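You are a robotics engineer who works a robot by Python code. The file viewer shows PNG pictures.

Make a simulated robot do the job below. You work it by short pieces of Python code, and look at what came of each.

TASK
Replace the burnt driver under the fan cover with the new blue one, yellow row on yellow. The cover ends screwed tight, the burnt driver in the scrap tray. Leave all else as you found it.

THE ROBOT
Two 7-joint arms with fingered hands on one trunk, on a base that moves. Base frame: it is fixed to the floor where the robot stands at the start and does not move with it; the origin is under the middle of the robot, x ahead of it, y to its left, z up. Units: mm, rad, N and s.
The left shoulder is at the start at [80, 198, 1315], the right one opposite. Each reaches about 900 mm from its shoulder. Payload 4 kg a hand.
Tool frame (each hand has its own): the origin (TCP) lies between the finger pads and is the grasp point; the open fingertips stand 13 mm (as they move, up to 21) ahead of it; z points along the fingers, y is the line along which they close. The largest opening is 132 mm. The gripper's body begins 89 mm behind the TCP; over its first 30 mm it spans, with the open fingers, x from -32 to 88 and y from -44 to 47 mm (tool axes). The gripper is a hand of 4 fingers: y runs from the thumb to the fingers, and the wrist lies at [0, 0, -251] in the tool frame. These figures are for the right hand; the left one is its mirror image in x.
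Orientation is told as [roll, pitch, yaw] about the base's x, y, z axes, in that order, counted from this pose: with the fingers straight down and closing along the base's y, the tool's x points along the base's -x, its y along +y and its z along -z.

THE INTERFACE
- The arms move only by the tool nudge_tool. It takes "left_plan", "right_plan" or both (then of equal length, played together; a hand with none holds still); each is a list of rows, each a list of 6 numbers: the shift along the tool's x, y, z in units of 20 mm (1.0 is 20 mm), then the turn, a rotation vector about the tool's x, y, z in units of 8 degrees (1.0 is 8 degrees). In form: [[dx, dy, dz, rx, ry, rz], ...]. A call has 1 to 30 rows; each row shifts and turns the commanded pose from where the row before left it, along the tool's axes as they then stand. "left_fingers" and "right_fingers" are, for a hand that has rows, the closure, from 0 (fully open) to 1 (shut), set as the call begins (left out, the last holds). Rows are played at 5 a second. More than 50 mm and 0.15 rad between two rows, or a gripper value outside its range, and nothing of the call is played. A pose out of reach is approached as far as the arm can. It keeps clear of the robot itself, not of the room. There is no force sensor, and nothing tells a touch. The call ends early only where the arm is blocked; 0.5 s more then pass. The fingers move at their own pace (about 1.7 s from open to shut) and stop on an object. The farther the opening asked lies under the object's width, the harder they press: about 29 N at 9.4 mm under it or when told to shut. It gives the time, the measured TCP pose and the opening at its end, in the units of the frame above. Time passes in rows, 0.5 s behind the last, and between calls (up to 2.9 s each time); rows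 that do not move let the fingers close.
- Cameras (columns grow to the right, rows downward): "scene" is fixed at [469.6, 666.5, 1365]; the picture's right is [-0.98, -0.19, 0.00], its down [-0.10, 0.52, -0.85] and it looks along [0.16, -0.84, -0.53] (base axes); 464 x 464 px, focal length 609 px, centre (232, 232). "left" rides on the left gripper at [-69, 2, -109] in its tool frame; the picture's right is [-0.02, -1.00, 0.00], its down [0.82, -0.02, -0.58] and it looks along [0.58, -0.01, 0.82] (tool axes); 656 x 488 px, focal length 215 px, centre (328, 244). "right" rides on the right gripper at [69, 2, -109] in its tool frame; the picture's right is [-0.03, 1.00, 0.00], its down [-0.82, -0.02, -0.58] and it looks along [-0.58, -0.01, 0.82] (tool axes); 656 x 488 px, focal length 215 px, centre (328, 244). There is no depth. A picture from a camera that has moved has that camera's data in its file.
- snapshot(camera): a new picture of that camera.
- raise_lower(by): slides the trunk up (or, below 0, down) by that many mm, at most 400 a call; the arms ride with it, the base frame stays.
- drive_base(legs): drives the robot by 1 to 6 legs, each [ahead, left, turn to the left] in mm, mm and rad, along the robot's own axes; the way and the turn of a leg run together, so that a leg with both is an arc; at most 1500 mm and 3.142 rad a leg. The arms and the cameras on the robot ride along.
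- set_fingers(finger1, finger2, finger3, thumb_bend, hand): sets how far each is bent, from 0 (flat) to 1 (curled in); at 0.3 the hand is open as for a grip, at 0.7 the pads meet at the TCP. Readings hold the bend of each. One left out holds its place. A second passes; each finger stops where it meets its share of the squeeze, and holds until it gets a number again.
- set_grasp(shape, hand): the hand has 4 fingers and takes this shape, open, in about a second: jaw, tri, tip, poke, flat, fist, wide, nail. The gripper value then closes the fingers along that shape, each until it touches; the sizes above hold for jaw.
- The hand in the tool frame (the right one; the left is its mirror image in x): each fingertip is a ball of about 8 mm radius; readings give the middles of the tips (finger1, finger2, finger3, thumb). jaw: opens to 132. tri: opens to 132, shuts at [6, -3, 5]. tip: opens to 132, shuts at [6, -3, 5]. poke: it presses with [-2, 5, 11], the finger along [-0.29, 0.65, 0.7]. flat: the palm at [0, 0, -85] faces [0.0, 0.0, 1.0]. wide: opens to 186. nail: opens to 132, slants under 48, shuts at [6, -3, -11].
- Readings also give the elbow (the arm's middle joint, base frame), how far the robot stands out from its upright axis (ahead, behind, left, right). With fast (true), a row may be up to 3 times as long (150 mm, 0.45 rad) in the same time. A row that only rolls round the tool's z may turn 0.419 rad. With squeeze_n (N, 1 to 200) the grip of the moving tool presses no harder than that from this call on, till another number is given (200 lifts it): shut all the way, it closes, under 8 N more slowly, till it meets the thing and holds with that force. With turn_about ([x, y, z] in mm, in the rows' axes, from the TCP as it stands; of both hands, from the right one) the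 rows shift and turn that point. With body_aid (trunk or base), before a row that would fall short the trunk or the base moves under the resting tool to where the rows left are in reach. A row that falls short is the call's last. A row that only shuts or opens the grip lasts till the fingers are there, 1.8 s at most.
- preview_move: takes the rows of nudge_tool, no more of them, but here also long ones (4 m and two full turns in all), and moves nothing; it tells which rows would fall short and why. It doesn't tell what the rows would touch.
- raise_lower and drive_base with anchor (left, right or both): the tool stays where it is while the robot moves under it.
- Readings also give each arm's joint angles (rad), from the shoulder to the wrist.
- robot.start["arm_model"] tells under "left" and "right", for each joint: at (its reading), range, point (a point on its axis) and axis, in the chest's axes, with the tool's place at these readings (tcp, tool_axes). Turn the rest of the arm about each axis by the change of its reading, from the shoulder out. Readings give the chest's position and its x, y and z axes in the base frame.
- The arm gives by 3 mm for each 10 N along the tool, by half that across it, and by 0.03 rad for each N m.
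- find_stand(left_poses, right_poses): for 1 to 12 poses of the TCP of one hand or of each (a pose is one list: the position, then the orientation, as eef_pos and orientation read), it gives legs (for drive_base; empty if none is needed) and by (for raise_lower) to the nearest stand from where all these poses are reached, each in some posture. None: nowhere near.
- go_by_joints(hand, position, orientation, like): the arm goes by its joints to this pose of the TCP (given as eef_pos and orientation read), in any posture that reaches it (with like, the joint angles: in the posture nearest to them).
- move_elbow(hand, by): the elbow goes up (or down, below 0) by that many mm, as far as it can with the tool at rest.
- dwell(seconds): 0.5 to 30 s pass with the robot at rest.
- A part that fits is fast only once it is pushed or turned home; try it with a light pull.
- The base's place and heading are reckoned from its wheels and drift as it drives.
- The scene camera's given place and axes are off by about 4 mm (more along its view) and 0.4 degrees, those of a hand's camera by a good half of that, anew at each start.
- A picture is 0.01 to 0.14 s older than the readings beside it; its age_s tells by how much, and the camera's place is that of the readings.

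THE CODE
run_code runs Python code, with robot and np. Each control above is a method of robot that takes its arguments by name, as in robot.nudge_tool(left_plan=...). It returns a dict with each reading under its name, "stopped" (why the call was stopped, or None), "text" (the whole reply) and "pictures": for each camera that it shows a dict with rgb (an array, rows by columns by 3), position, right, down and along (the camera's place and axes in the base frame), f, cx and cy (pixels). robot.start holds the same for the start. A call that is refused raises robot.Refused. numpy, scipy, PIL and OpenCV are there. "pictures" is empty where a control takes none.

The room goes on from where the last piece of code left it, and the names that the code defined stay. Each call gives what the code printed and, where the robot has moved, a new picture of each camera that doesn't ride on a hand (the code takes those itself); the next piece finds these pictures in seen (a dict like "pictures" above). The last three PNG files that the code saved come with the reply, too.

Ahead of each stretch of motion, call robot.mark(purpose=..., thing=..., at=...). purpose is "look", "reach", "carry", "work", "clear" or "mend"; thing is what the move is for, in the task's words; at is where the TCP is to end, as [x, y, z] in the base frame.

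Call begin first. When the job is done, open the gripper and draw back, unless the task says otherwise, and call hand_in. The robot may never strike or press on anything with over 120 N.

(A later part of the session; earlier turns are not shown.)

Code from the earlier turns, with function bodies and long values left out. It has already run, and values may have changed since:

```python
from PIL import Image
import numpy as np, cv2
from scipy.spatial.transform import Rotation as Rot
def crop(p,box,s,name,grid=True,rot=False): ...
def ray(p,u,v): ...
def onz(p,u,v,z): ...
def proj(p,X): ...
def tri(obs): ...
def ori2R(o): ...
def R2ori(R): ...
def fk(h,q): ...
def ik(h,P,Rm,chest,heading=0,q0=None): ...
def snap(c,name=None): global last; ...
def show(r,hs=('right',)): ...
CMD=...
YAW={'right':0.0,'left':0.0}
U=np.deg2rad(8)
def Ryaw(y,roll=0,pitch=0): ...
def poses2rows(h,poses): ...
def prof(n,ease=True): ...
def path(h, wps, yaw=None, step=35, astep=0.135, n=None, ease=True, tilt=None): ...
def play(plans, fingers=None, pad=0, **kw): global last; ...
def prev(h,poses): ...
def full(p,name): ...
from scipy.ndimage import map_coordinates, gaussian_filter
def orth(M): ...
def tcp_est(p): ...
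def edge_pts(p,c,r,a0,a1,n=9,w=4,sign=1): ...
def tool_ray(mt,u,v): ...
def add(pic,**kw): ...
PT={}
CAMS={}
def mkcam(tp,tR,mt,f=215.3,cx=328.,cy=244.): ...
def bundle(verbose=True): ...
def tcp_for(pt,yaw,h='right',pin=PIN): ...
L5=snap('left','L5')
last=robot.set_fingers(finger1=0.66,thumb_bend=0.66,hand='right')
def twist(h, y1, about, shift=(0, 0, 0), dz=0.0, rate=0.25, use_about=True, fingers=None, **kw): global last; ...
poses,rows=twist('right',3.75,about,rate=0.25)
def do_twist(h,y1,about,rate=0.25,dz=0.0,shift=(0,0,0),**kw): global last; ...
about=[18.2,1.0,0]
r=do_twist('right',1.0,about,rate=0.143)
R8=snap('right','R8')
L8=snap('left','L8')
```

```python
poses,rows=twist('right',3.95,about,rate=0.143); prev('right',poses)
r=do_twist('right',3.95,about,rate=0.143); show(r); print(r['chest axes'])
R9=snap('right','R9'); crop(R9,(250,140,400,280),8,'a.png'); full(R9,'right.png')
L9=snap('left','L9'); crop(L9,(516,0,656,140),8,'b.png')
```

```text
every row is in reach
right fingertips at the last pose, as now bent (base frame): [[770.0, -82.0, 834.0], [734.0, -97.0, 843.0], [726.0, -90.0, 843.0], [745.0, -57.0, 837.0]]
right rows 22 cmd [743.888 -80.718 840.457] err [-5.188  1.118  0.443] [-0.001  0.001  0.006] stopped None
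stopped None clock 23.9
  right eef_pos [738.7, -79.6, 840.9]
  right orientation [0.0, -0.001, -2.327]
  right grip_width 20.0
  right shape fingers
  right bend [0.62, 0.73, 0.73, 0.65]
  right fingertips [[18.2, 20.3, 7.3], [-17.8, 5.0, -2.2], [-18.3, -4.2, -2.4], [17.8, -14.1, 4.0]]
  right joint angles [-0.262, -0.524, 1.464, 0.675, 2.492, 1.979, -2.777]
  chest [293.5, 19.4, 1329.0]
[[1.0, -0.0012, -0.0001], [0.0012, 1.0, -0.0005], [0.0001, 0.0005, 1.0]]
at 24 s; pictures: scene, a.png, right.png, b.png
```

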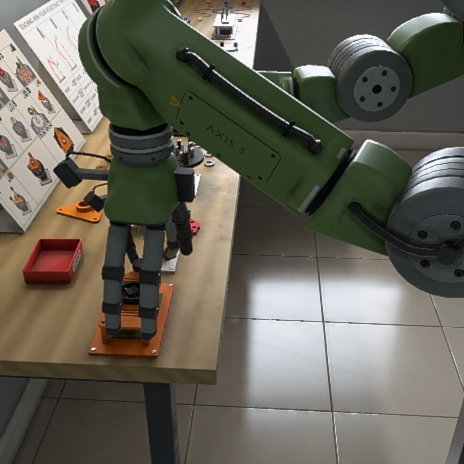

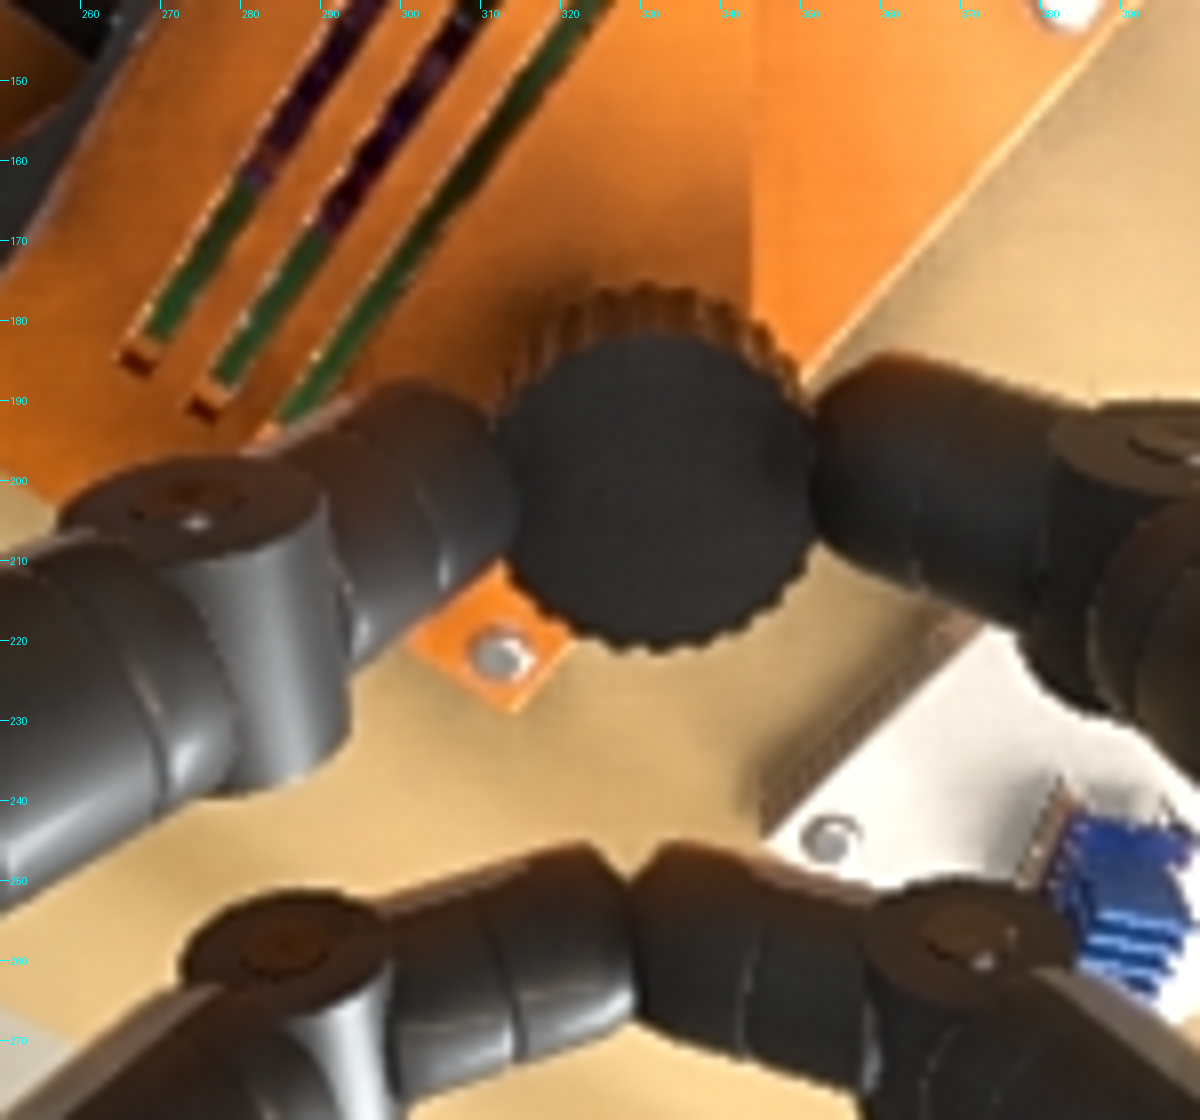

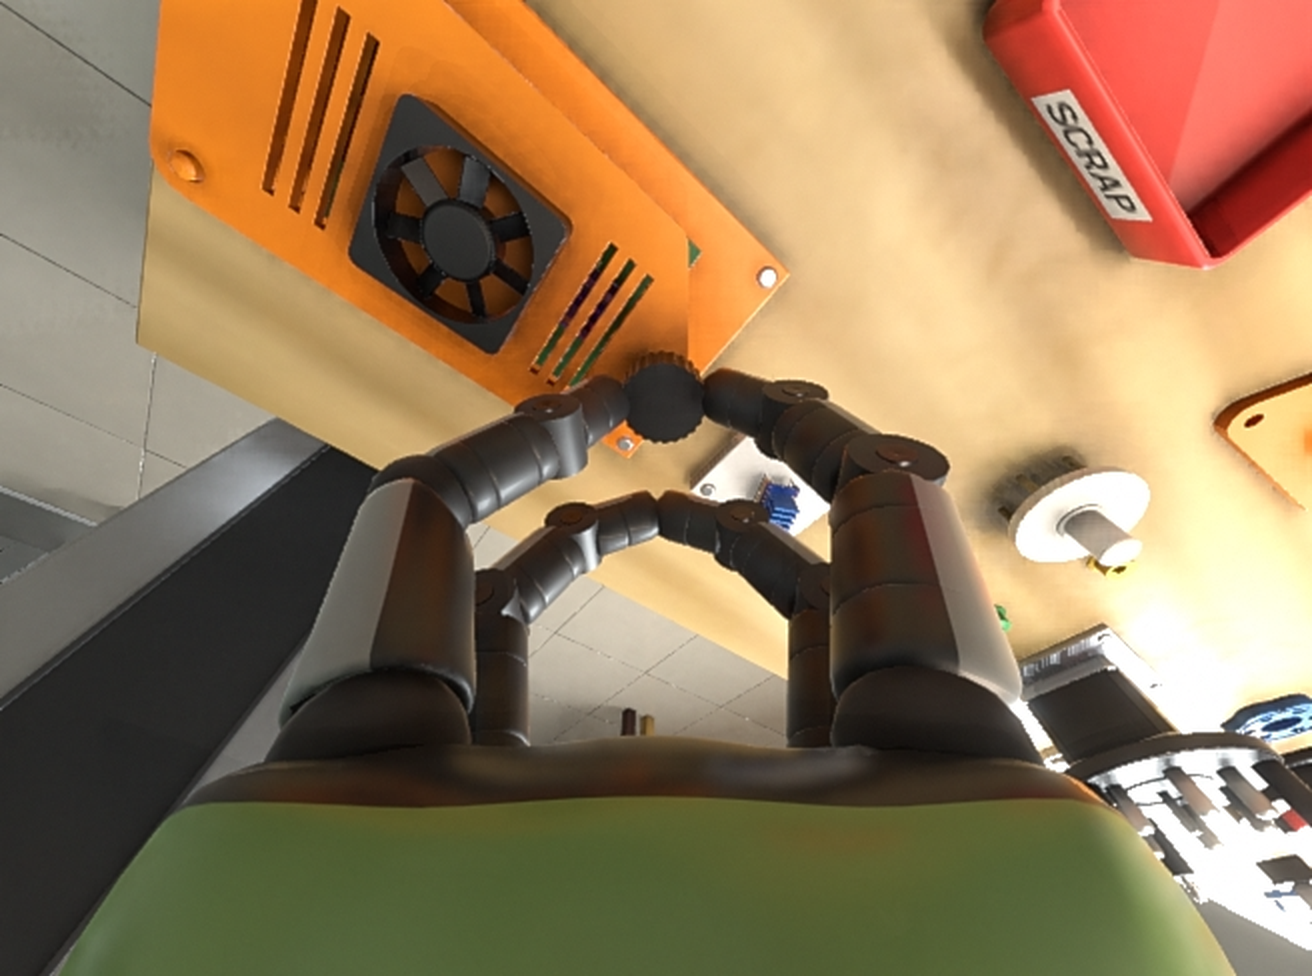

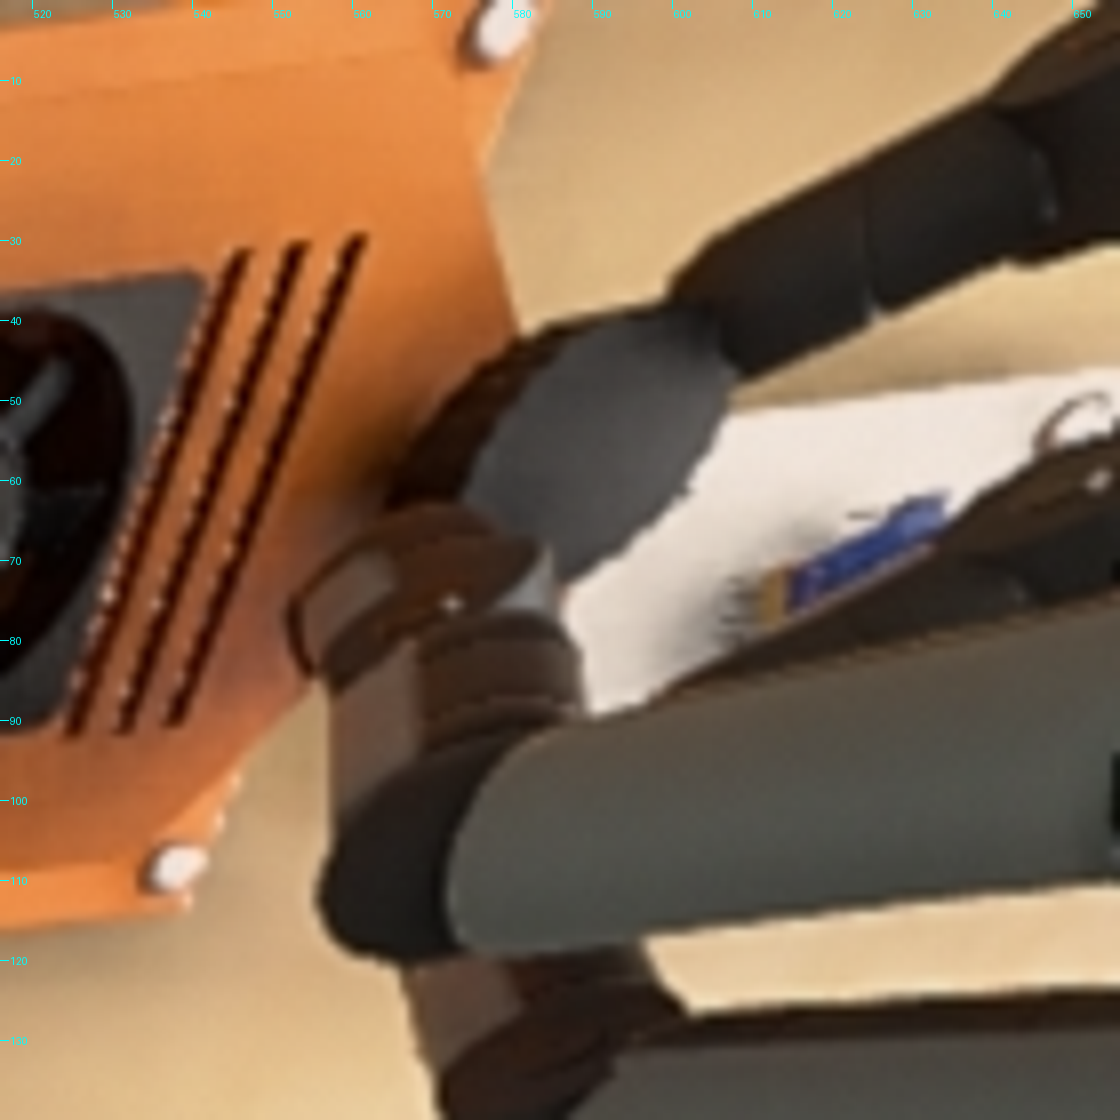

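```python
def gray(p): return p['rgb'].astype(np.float32).mean(2)
def align(pa,pb,box):
    # affine warp of pb onto pa over box
    a=gray(pa);b=gray(pb); m=np.zeros(a.shape,np.uint8); m[box[1]:box[3],box[0]:box[2]]=255
    hp=lambda g: (gaussian_filter(g,0.7)-gaussian_filter(g,4)).astype(np.float32)
    W=np.eye(3,dtype=np.float32)
    x0,y0,x1,y1=box
    W[0,2]=x0;W[1,2]=y0
    _,W=cv2.findTransformECC(hp(a)[y0:y1,x0:x1],hp(b),W,cv2.MOTION_HOMOGRAPHY,(3,200,1e-7),None,1)
    W=W@np.array([[1,0,-x0],[0,1,-y0],[0,0,1]]); return W
W=align(L5,L9,(420,20,556,100)); print(W)
w9=cv2.warpPerspective(L9['rgb'],W,(656,488),flags=cv2.INTER_CUBIC|cv2.WARP_INVERSE_MAP)
A=crop(L5,(545,20,625,90),9,'a.png');B=crop(w9,(545,20,625,90),9,'b.png')
im=Image.new('RGB',(A.width*2,A.height)); im.paste(A,(0,0)); im.paste(B,(A.width,0)); im.save('a.png')
for v in (50,54,58):
    for P in (L5['rgb'],w9):
        g=P.astype(float)[v]; print(v,np.round(g[568:612,2]).astype(int))
print(proj(CAMS['L1'],PT['knob']+[0,0,1])-proj(CAMS['L1'],PT['knob']))
```

```text
[[ 1.003  0.023 -1.356]
 [ 0.002  1.017 -2.931]
 [ 0.     0.     0.998]]
50 [ 33  41  41  10   0   0   3   5   7   8  12  25  46  59  56  53  53  54
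  55  53  51  51  52  51  50  49  48  48  50  48  48  49  50  51  51  50
  41  56 103 112 102 106 108 105]
50 [ 28  36  43  21   2   0   2   5   6   8  10  16  33  58  63  63  60  60
  62  63  63  64  64  64  65  67  69  70  71  72  74  75  77  77  81  82
  82  76  80 104 110 104 103  98]
54 [  1   0   2   4   6   8   8   9  21  46  58  59  60  58  58  59  59  56
  55  55  54  54  53  52  50  50  49  47  50  49  48  48  50  52  47  55
 126 203 223 223 222 222 222 222]
54 [ 11   2   3   8   8   9   8   7  11  35  61  65  62  62  63  64  64  65
  66  66  68  69  70  71  73  75  76  76  76  77  79  83  83  83  85  83
  88 146 220 222 218 219 219 218]
58 [  4   6   8  10   9  12  31  56  56  54  57  60  62  61  60  60  59  59
  58  55  55  55  55  55  55  53  53  52  53  51  52  53  48  46  96 172
 216 222 219 221 221 220 220 222]
58 [  7   6   6   7   8   7  18  47  69  67  61  62  62  64  63  65  66  67
  68  70  72  71  72  73  75  77  79  80  81  84  84  87  86  84 104 173
 219 220 217 216 215 214 215 215]
[ 1.147 -0.149]
at 24 s; pictures: b.png, a.png
```

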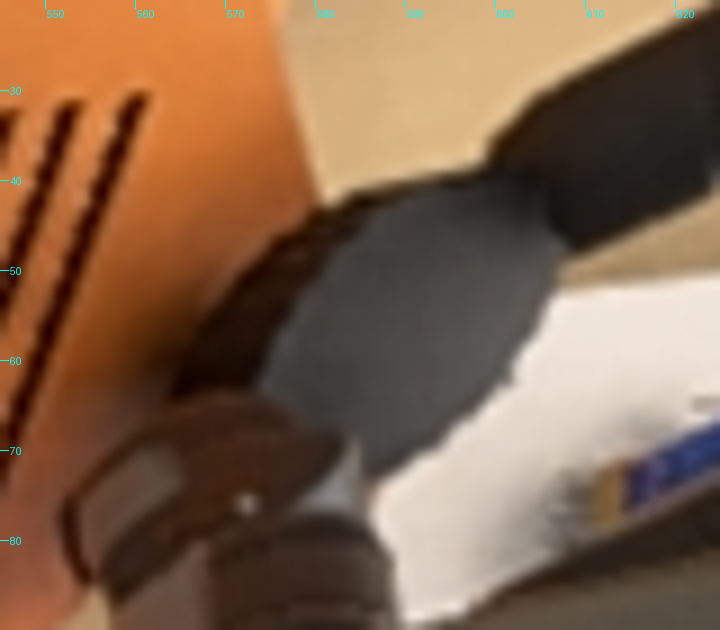

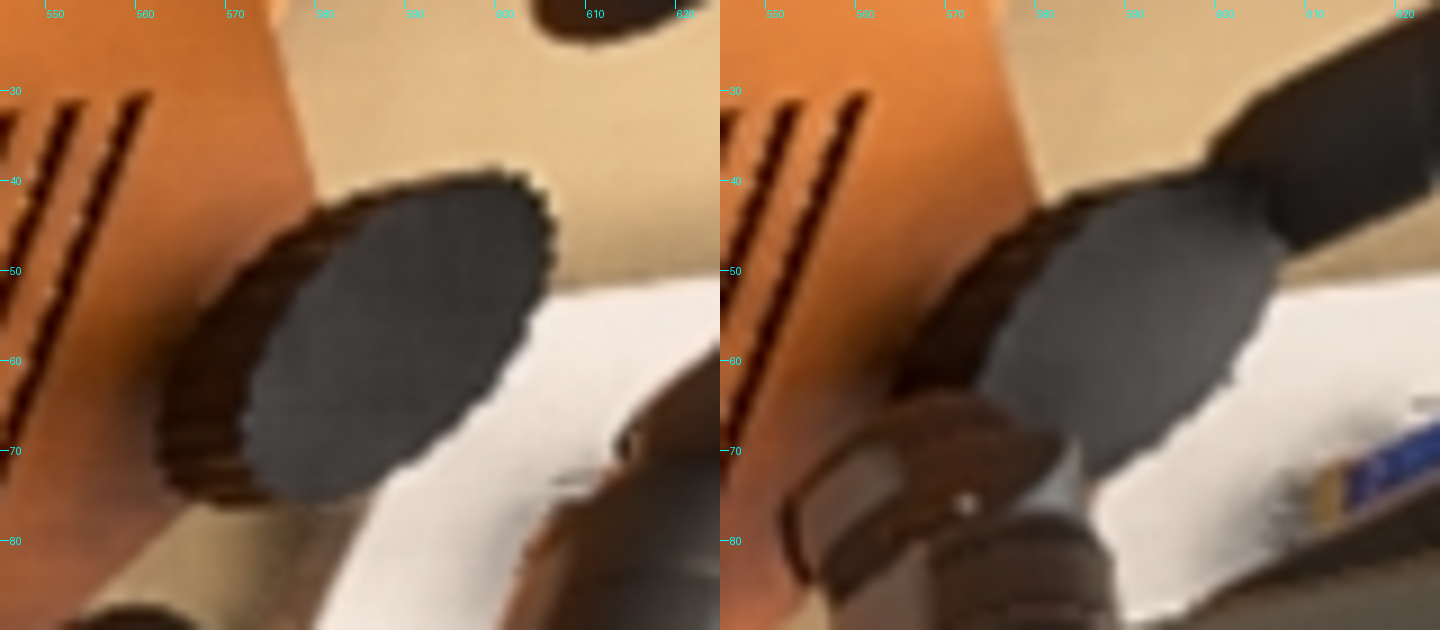

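```python
p,R=CMD['right']
tgt=p+np.array([-2.5,1.5,4.0])
r=play({'right':path('right',[tgt],n=2)}); show(r); print(r['chest axes'])
def knobcmp(name):
    L=snap('left',name); W=align(L5,L,(420,20,556,100))
    w=cv2.warpPerspective(L['rgb'],W,(656,488),flags=cv2.INTER_CUBIC|cv2.WARP_INVERSE_MAP)
    A=crop(L5,(545,20,625,90),9,'a.png');B=crop(w,(545,20,625,90),9,'a.png')
    im=Image.new('RGB',(A.width*2,A.height)); im.paste(A,(0,0)); im.paste(B,(A.width,0)); im.save('a.png')
    return w
w10=knobcmp('L10')
R10=snap('right','R10'); crop(R10,(250,140,400,280),8,'b.png')
```

```text
right rows 2 cmd [741.388 -79.218 844.457] yaw 3.95 err [-1.088 -1.382 -1.657] [-0.004  0.004  0.002] width 20.2
stopped None clock 24.7
  right eef_pos [740.3, -80.6, 842.8]
  right orientation [0.0, -0.006, -2.331]
  right grip_width 20.2
  right shape fingers
  right bend [0.62, 0.73, 0.73, 0.65]
  right fingertips [[18.3, 21.3, 7.2], [-17.8, 5.0, -2.2], [-18.3, -4.2, -2.4], [19.7, -13.9, 3.8]]
  right joint angles [-0.267, -0.534, 1.475, 0.681, 2.484, 1.988, -2.772]
  chest [296.1, 18.9, 1328.8]
[[1.0, -0.0011, -0.0017], [0.0011, 1.0, -0.0002], [0.0017, 0.0002, 1.0]]
at 25 s; pictures: scene, a.png, b.png
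```

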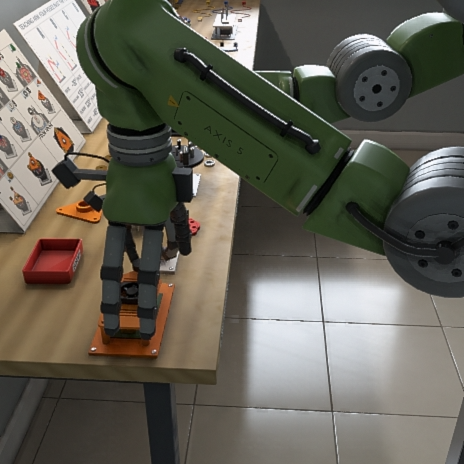

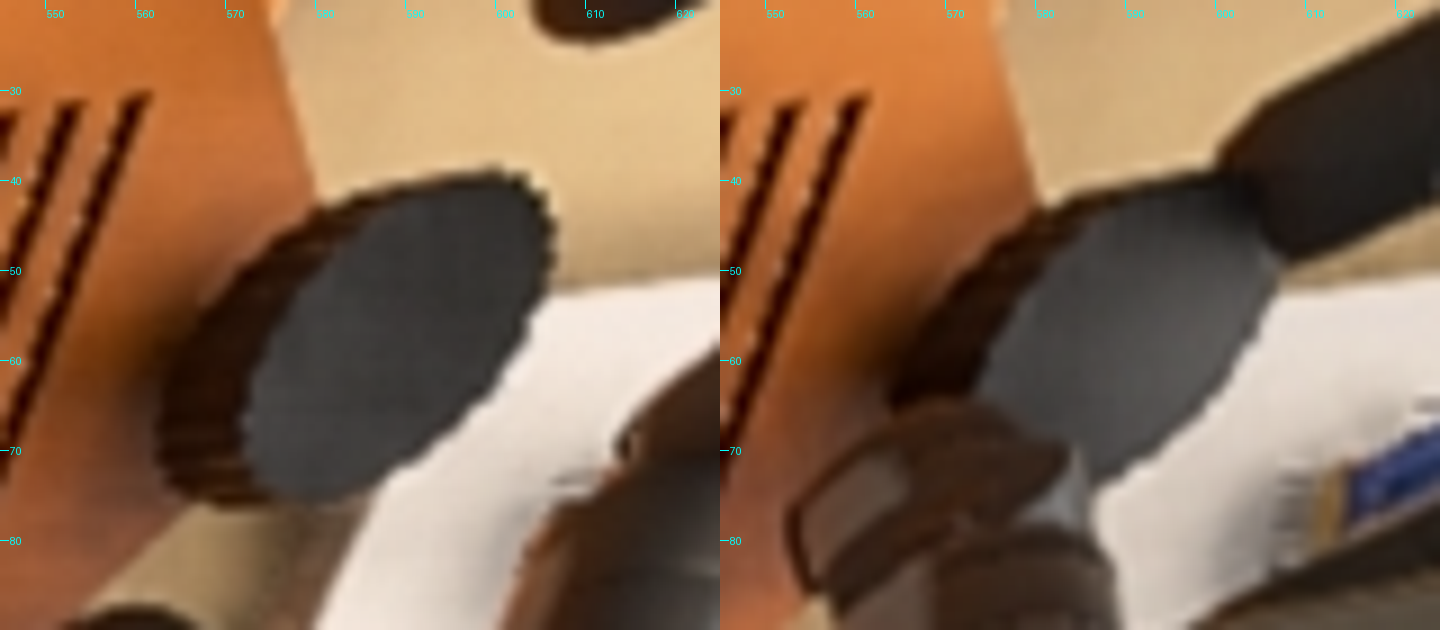

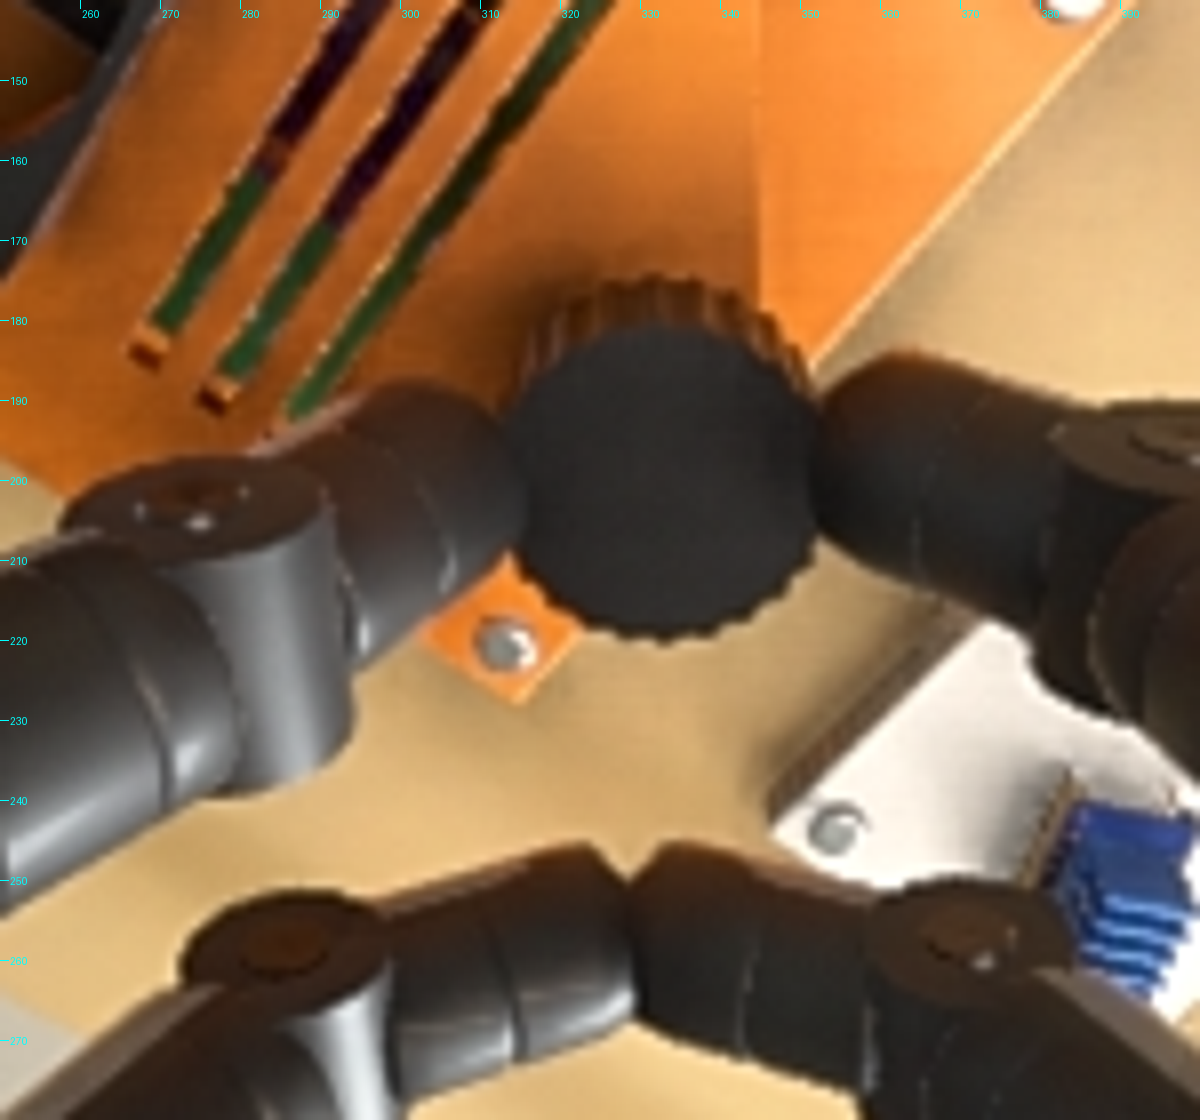

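```python
about=[18.3,3.0,0]
last=robot.set_fingers(finger1=0.565,thumb_bend=0.6,hand='right'); print(last['right_fingertips'])
poses,rows=twist('right',-1.9,about,rate=0.26,dz=-4.6); prev('right',poses)
robot.mark(purpose='work',thing='thumb screw of the fan cover',at=[float(x) for x in poses[-1][0]])
r=do_twist('right',-1.9,about,rate=0.26,dz=-4.6,fast=True); show(r)
R11=snap('right','R11'); crop(R11,(250,140,400,280),8,'b.png')
w11=knobcmp('L11')
```

```text
[[18.6, 31.6, 5.6], [-17.8, 5.0, -2.2], [-18.3, -4.2, -2.4], [19.0, -24.8, 5.1]]
every row is in reach
right fingertips at the last pose, as now bent (base frame): [[782.0, -78.0, 834.0], [745.0, -103.0, 842.0], [736.0, -100.0, 842.0], [729.0, -59.0, 835.0]]
right rows 24 cmd [747.441 -84.403 839.857] err [-1.041 -0.897  0.543] [-0.002 -0.003 -0.005] stopped None
stopped None clock 31.0
  right eef_pos [746.4, -85.3, 840.4]
  right orientation [0.003, -0.001, -1.905]
  right grip_width 40.2
  right shape fingers
  right bend [0.56, 0.73, 0.73, 0.6]
  right fingertips [[18.5, 31.1, 5.1], [-17.8, 5.0, -2.2], [-18.3, -4.2, -2.4], [19.0, -24.8, 5.1]]
  right joint angles [-0.248, -0.148, 0.609, 1.433, 2.215, 2.419, 2.796]
  chest [295.5, 18.4, 1330.1]
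at 31 s; pictures: scene, b.png, a.png
```

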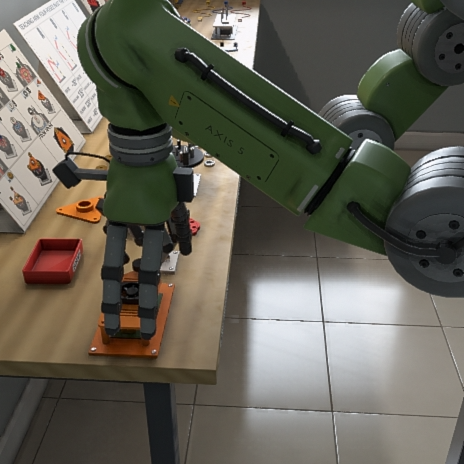

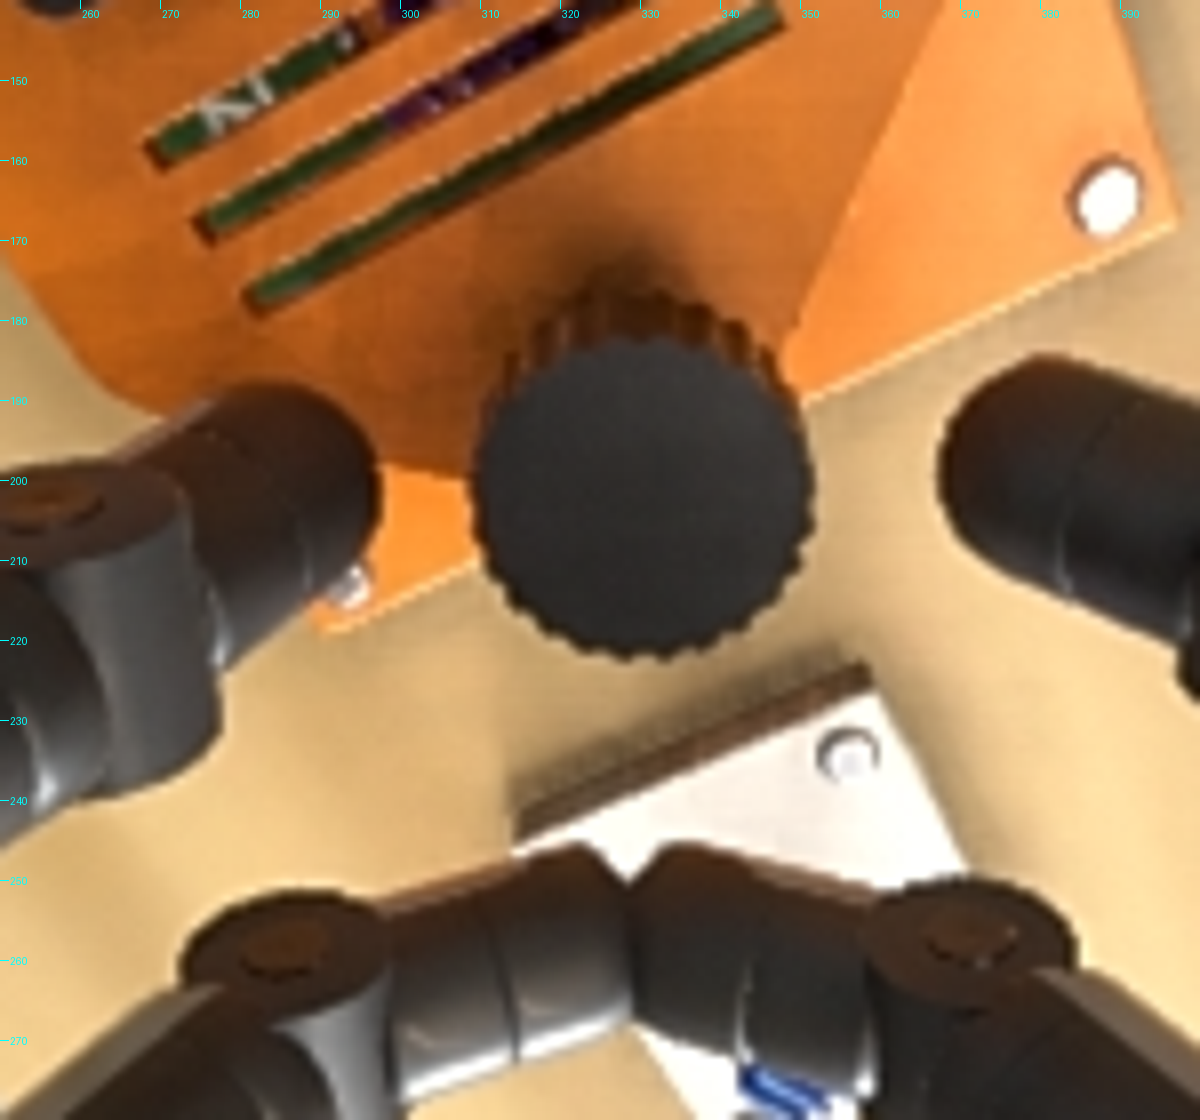

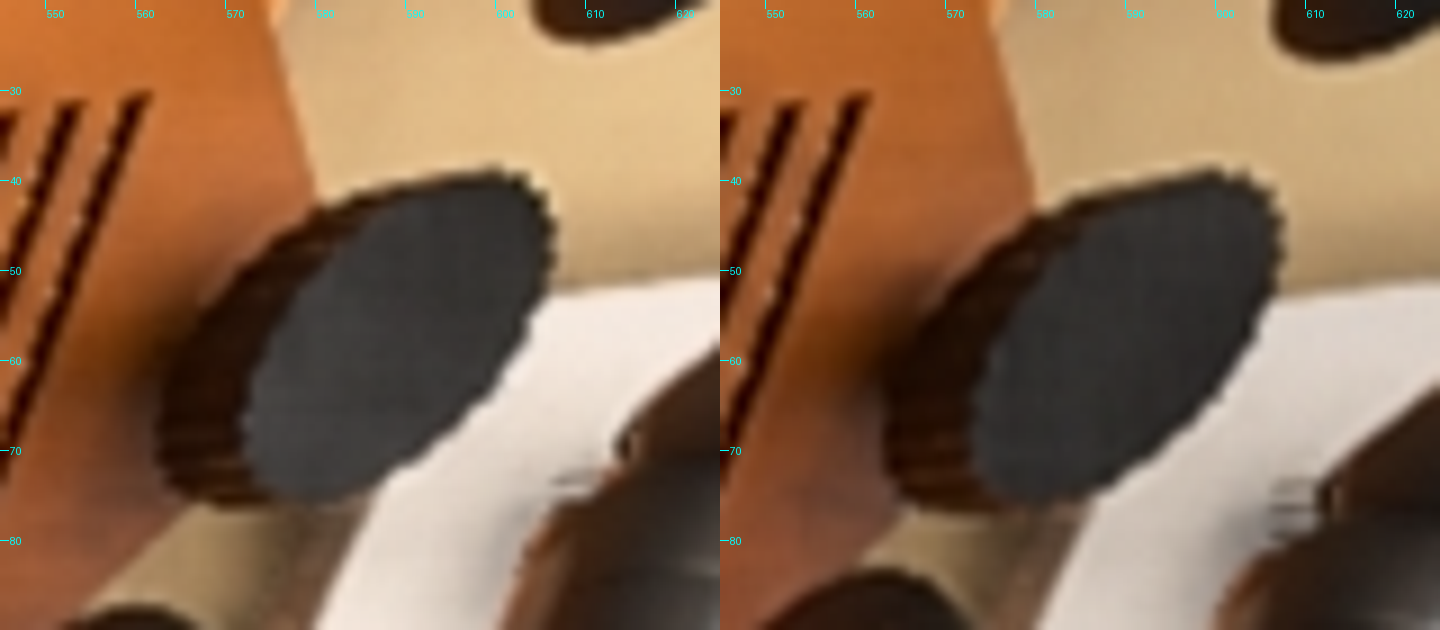

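```python
def twist(h,y1,about,shift=(0,0,0),dz=0.0,rate=0.25):
    p0,R0_=CMD[h]; y0=YAW[h]; about=np.array(about,float); c=p0+R0_@about
    n=int(np.ceil(abs(y1-y0)/rate))+1; ts=prof(n); poses=[]
    zf=dz if callable(dz) else (lambda t: dz*t)
    for i,t in enumerate(ts):
        Q=Rot.from_euler('z',(y1-y0)*t).as_matrix()@R0_
        poses.append((c+np.array(shift)*min(1,(i+1)/2)+[0,0,zf(t)]-Q@about,Q))
    rows=[];p,R=p0,R0_
    for P,Q in poses:
        d=R.T@((P+Q@about)-(p+R@about)); w=Rot.from_matrix(R.T@Q).as_rotvec()
        row=np.r_[d/20,w/U]; row[np.abs(row)<1e-7]=0; rows.append([float(x) for x in row]); p,R=P,Q
    return poses,rows
last=robot.set_fingers(finger1=0.66,thumb_bend=0.657,hand='right'); show(last); print(last['chest axes'])
about=[18.1,2.4,0]
zf=lambda t: 0.7*t+3.0*max(0,(t-0.8)/0.2)
r=do_twist('right',3.95,about,rate=0.21,dz=zf,fast=True); show(r); print(r['chest axes'])
R12=snap('right','R12'); crop(R12,(250,140,400,280),8,'b.png')
w12=knobcmp('L12')
```

```text
stopped None clock 32.3
  right eef_pos [747.6, -86.2, 841.6]
  right orientation [0.004, 0.002, -1.9]
  right grip_width 21.3
  right shape fingers
  right bend [0.62, 0.73, 0.73, 0.66]
  right fingertips [[18.3, 19.7, 6.5], [-17.8, 5.0, -2.2], [-18.3, -4.2, -2.4], [18.5, -15.5, 6.1]]
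  right joint angles [-0.248, -0.15, 0.613, 1.433, 2.215, 2.423, 2.793]
  chest [295.5, 18.5, 1330.1]
[[1.0, -0.0011, -0.0013], [0.0011, 1.0, -0.0002], [0.0013, 0.0002, 1.0]]
right rows 29 cmd [741.328 -79.483 843.557] err [-1.128 -1.117 -1.657] [-0.001 -0.001 -0.001] stopped None
stopped None clock 38.4
  right eef_pos [740.2, -80.6, 841.9]
  right orientation [0.002, 0.0, -2.334]
  right grip_width 21.3
  right shape fingers
  right bend [0.62, 0.73, 0.73, 0.65]
  right fingertips [[17.8, 20.0, 8.3], [-17.8, 5.0, -2.2], [-18.3, -4.2, -2.4], [17.7, -16.0, 5.3]]
  right joint angles [-0.265, -0.478, 1.309, 0.84, 2.447, 2.056, -2.806]
  chest [296.2, 19.0, 1335.3]
[[1.0, -0.0011, -0.0018], [0.0011, 1.0, 0.0], [0.0018, 0.0, 1.0]]
at 38 s; pictures: scene, b.png, a.png
```

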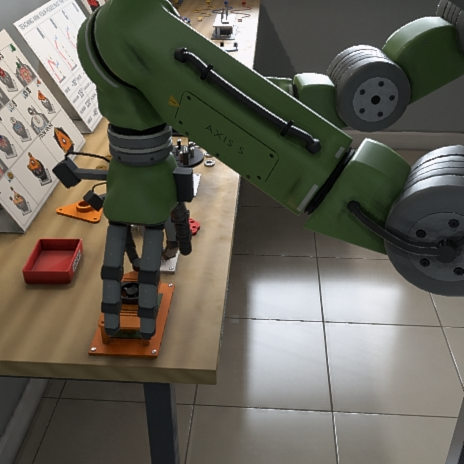

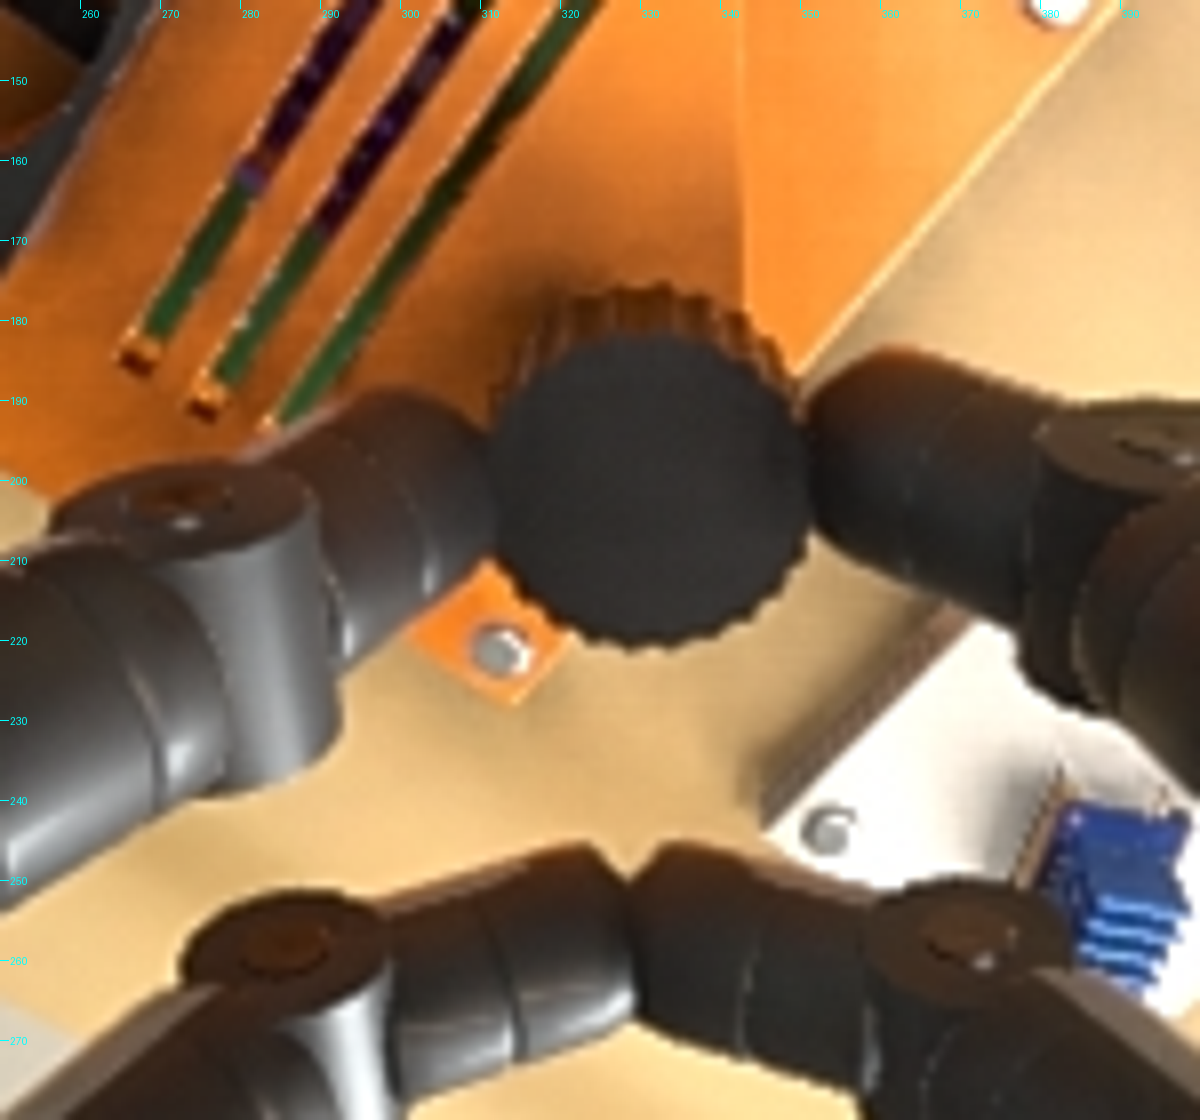

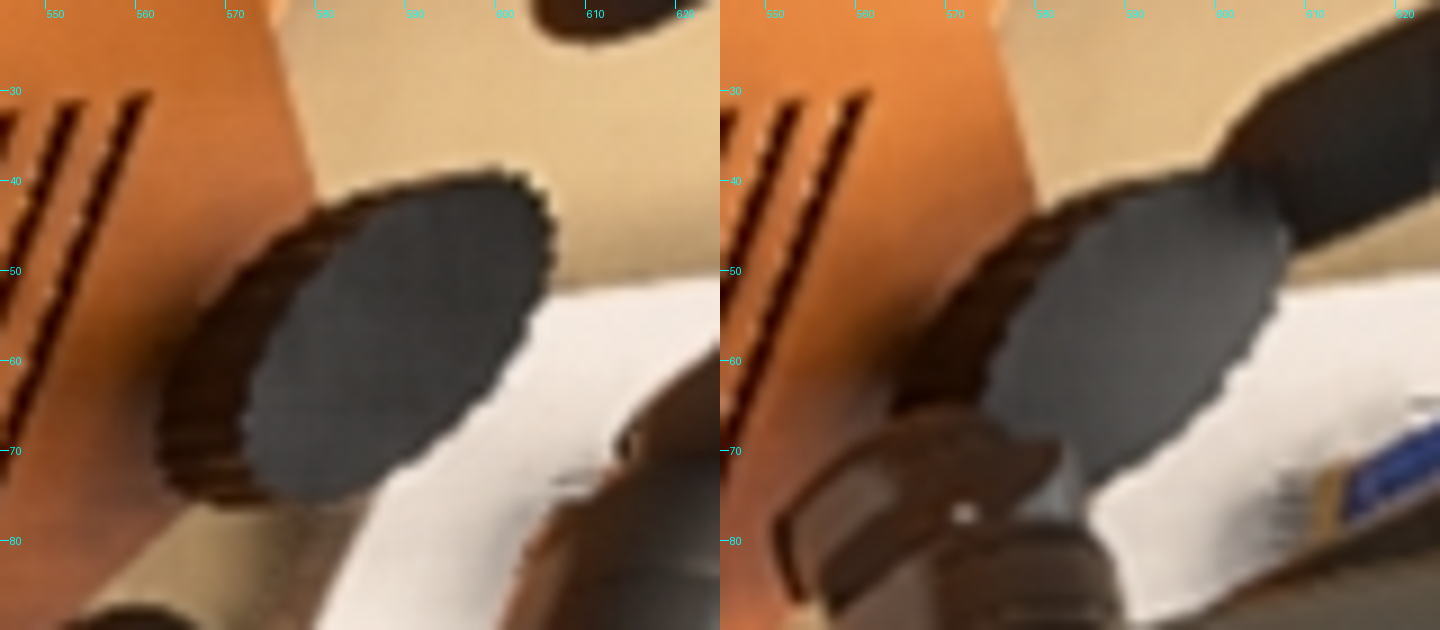

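```python
def knobrise(w):
    out=[]
    for img in (L5['rgb'],w):
        e=[]
        for v in range(55,66):
            g=img[v,:,2].astype(float); u=590
            while g[u]<140: u+=1
            e.append(u-1+(140-g[u-1])/(g[u]-g[u-1]))
        out.append(np.mean(e))
    return (out[1]-out[0])/1.3
print([round(knobrise(w),2) for w in (w9,w10,w11,w12)])
def rewind(y1,dz):
    global last
    last=robot.set_fingers(finger1=0.57,thumb_bend=0.597,hand='right')
    return do_twist('right',y1,about,rate=0.26,dz=dz,fast=True)
r=rewind(-1.9,-3.0)
w13=knobcmp('L13'); print('rise',knobrise(w13))
R13=snap('right','R13'); crop(R13,(250,140,400,280),8,'c.png')
last=robot.set_fingers(finger1=0.66,thumb_bend=0.657,hand='right'); print(last['right_fingertips'],last['chest axes'])
r=do_twist('right',3.95,about,rate=0.21,dz=zf,fast=True); show(r); print(r['chest axes'])
R14=snap('right','R14'); crop(R14,(250,140,400,280),8,'b.png')
w14=knobcmp('L14'); print('rise',knobrise(w14))
```

```text
[np.float64(0.43), np.float64(0.66), np.float64(0.94), np.float64(0.84)]
right rows 24 cmd [747.441 -84.403 840.557] err [-2.041 -1.097  0.643] [-0.001  0.003 -0.005] stopped None
rise 1.1815885226566865
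[[18.3, 20.1, 7.0], [-17.8, 5.0, -2.2], [-18.3, -4.2, -2.4], [17.8, -17.2, 5.0]] [[1.0, -0.0011, -0.0019], [0.0011, 1.0, 0.0], [0.0019, 0.0, 1.0]]
right rows 29 cmd [741.328 -79.483 844.257] err [-1.128 -0.517 -0.557] [-0.004 -0.002 -0.004] stopped None
stopped None clock 52.2
  right eef_pos [740.2, -80.0, 843.7]
  right orientation [0.004, -0.002, -2.337]
  right grip_width 21.7
  right shape fingers
  right bend [0.61, 0.73, 0.73, 0.65]
  right fingertips [[18.1, 21.0, 8.1], [-17.8, 5.0, -2.2], [-18.3, -4.2, -2.4], [18.0, -15.3, 5.4]]
  right joint angles [-0.269, -0.438, 1.199, 0.958, 2.405, 2.126, -2.841]
  chest [296.2, 18.4, 1334.8]
[[1.0, -0.0012, -0.0018], [0.0012, 1.0, 0.0003], [0.0018, -0.0003, 1.0]]
rise 1.6499178906279282
at 52 s; pictures: scene, c.png, b.png, a.png
```

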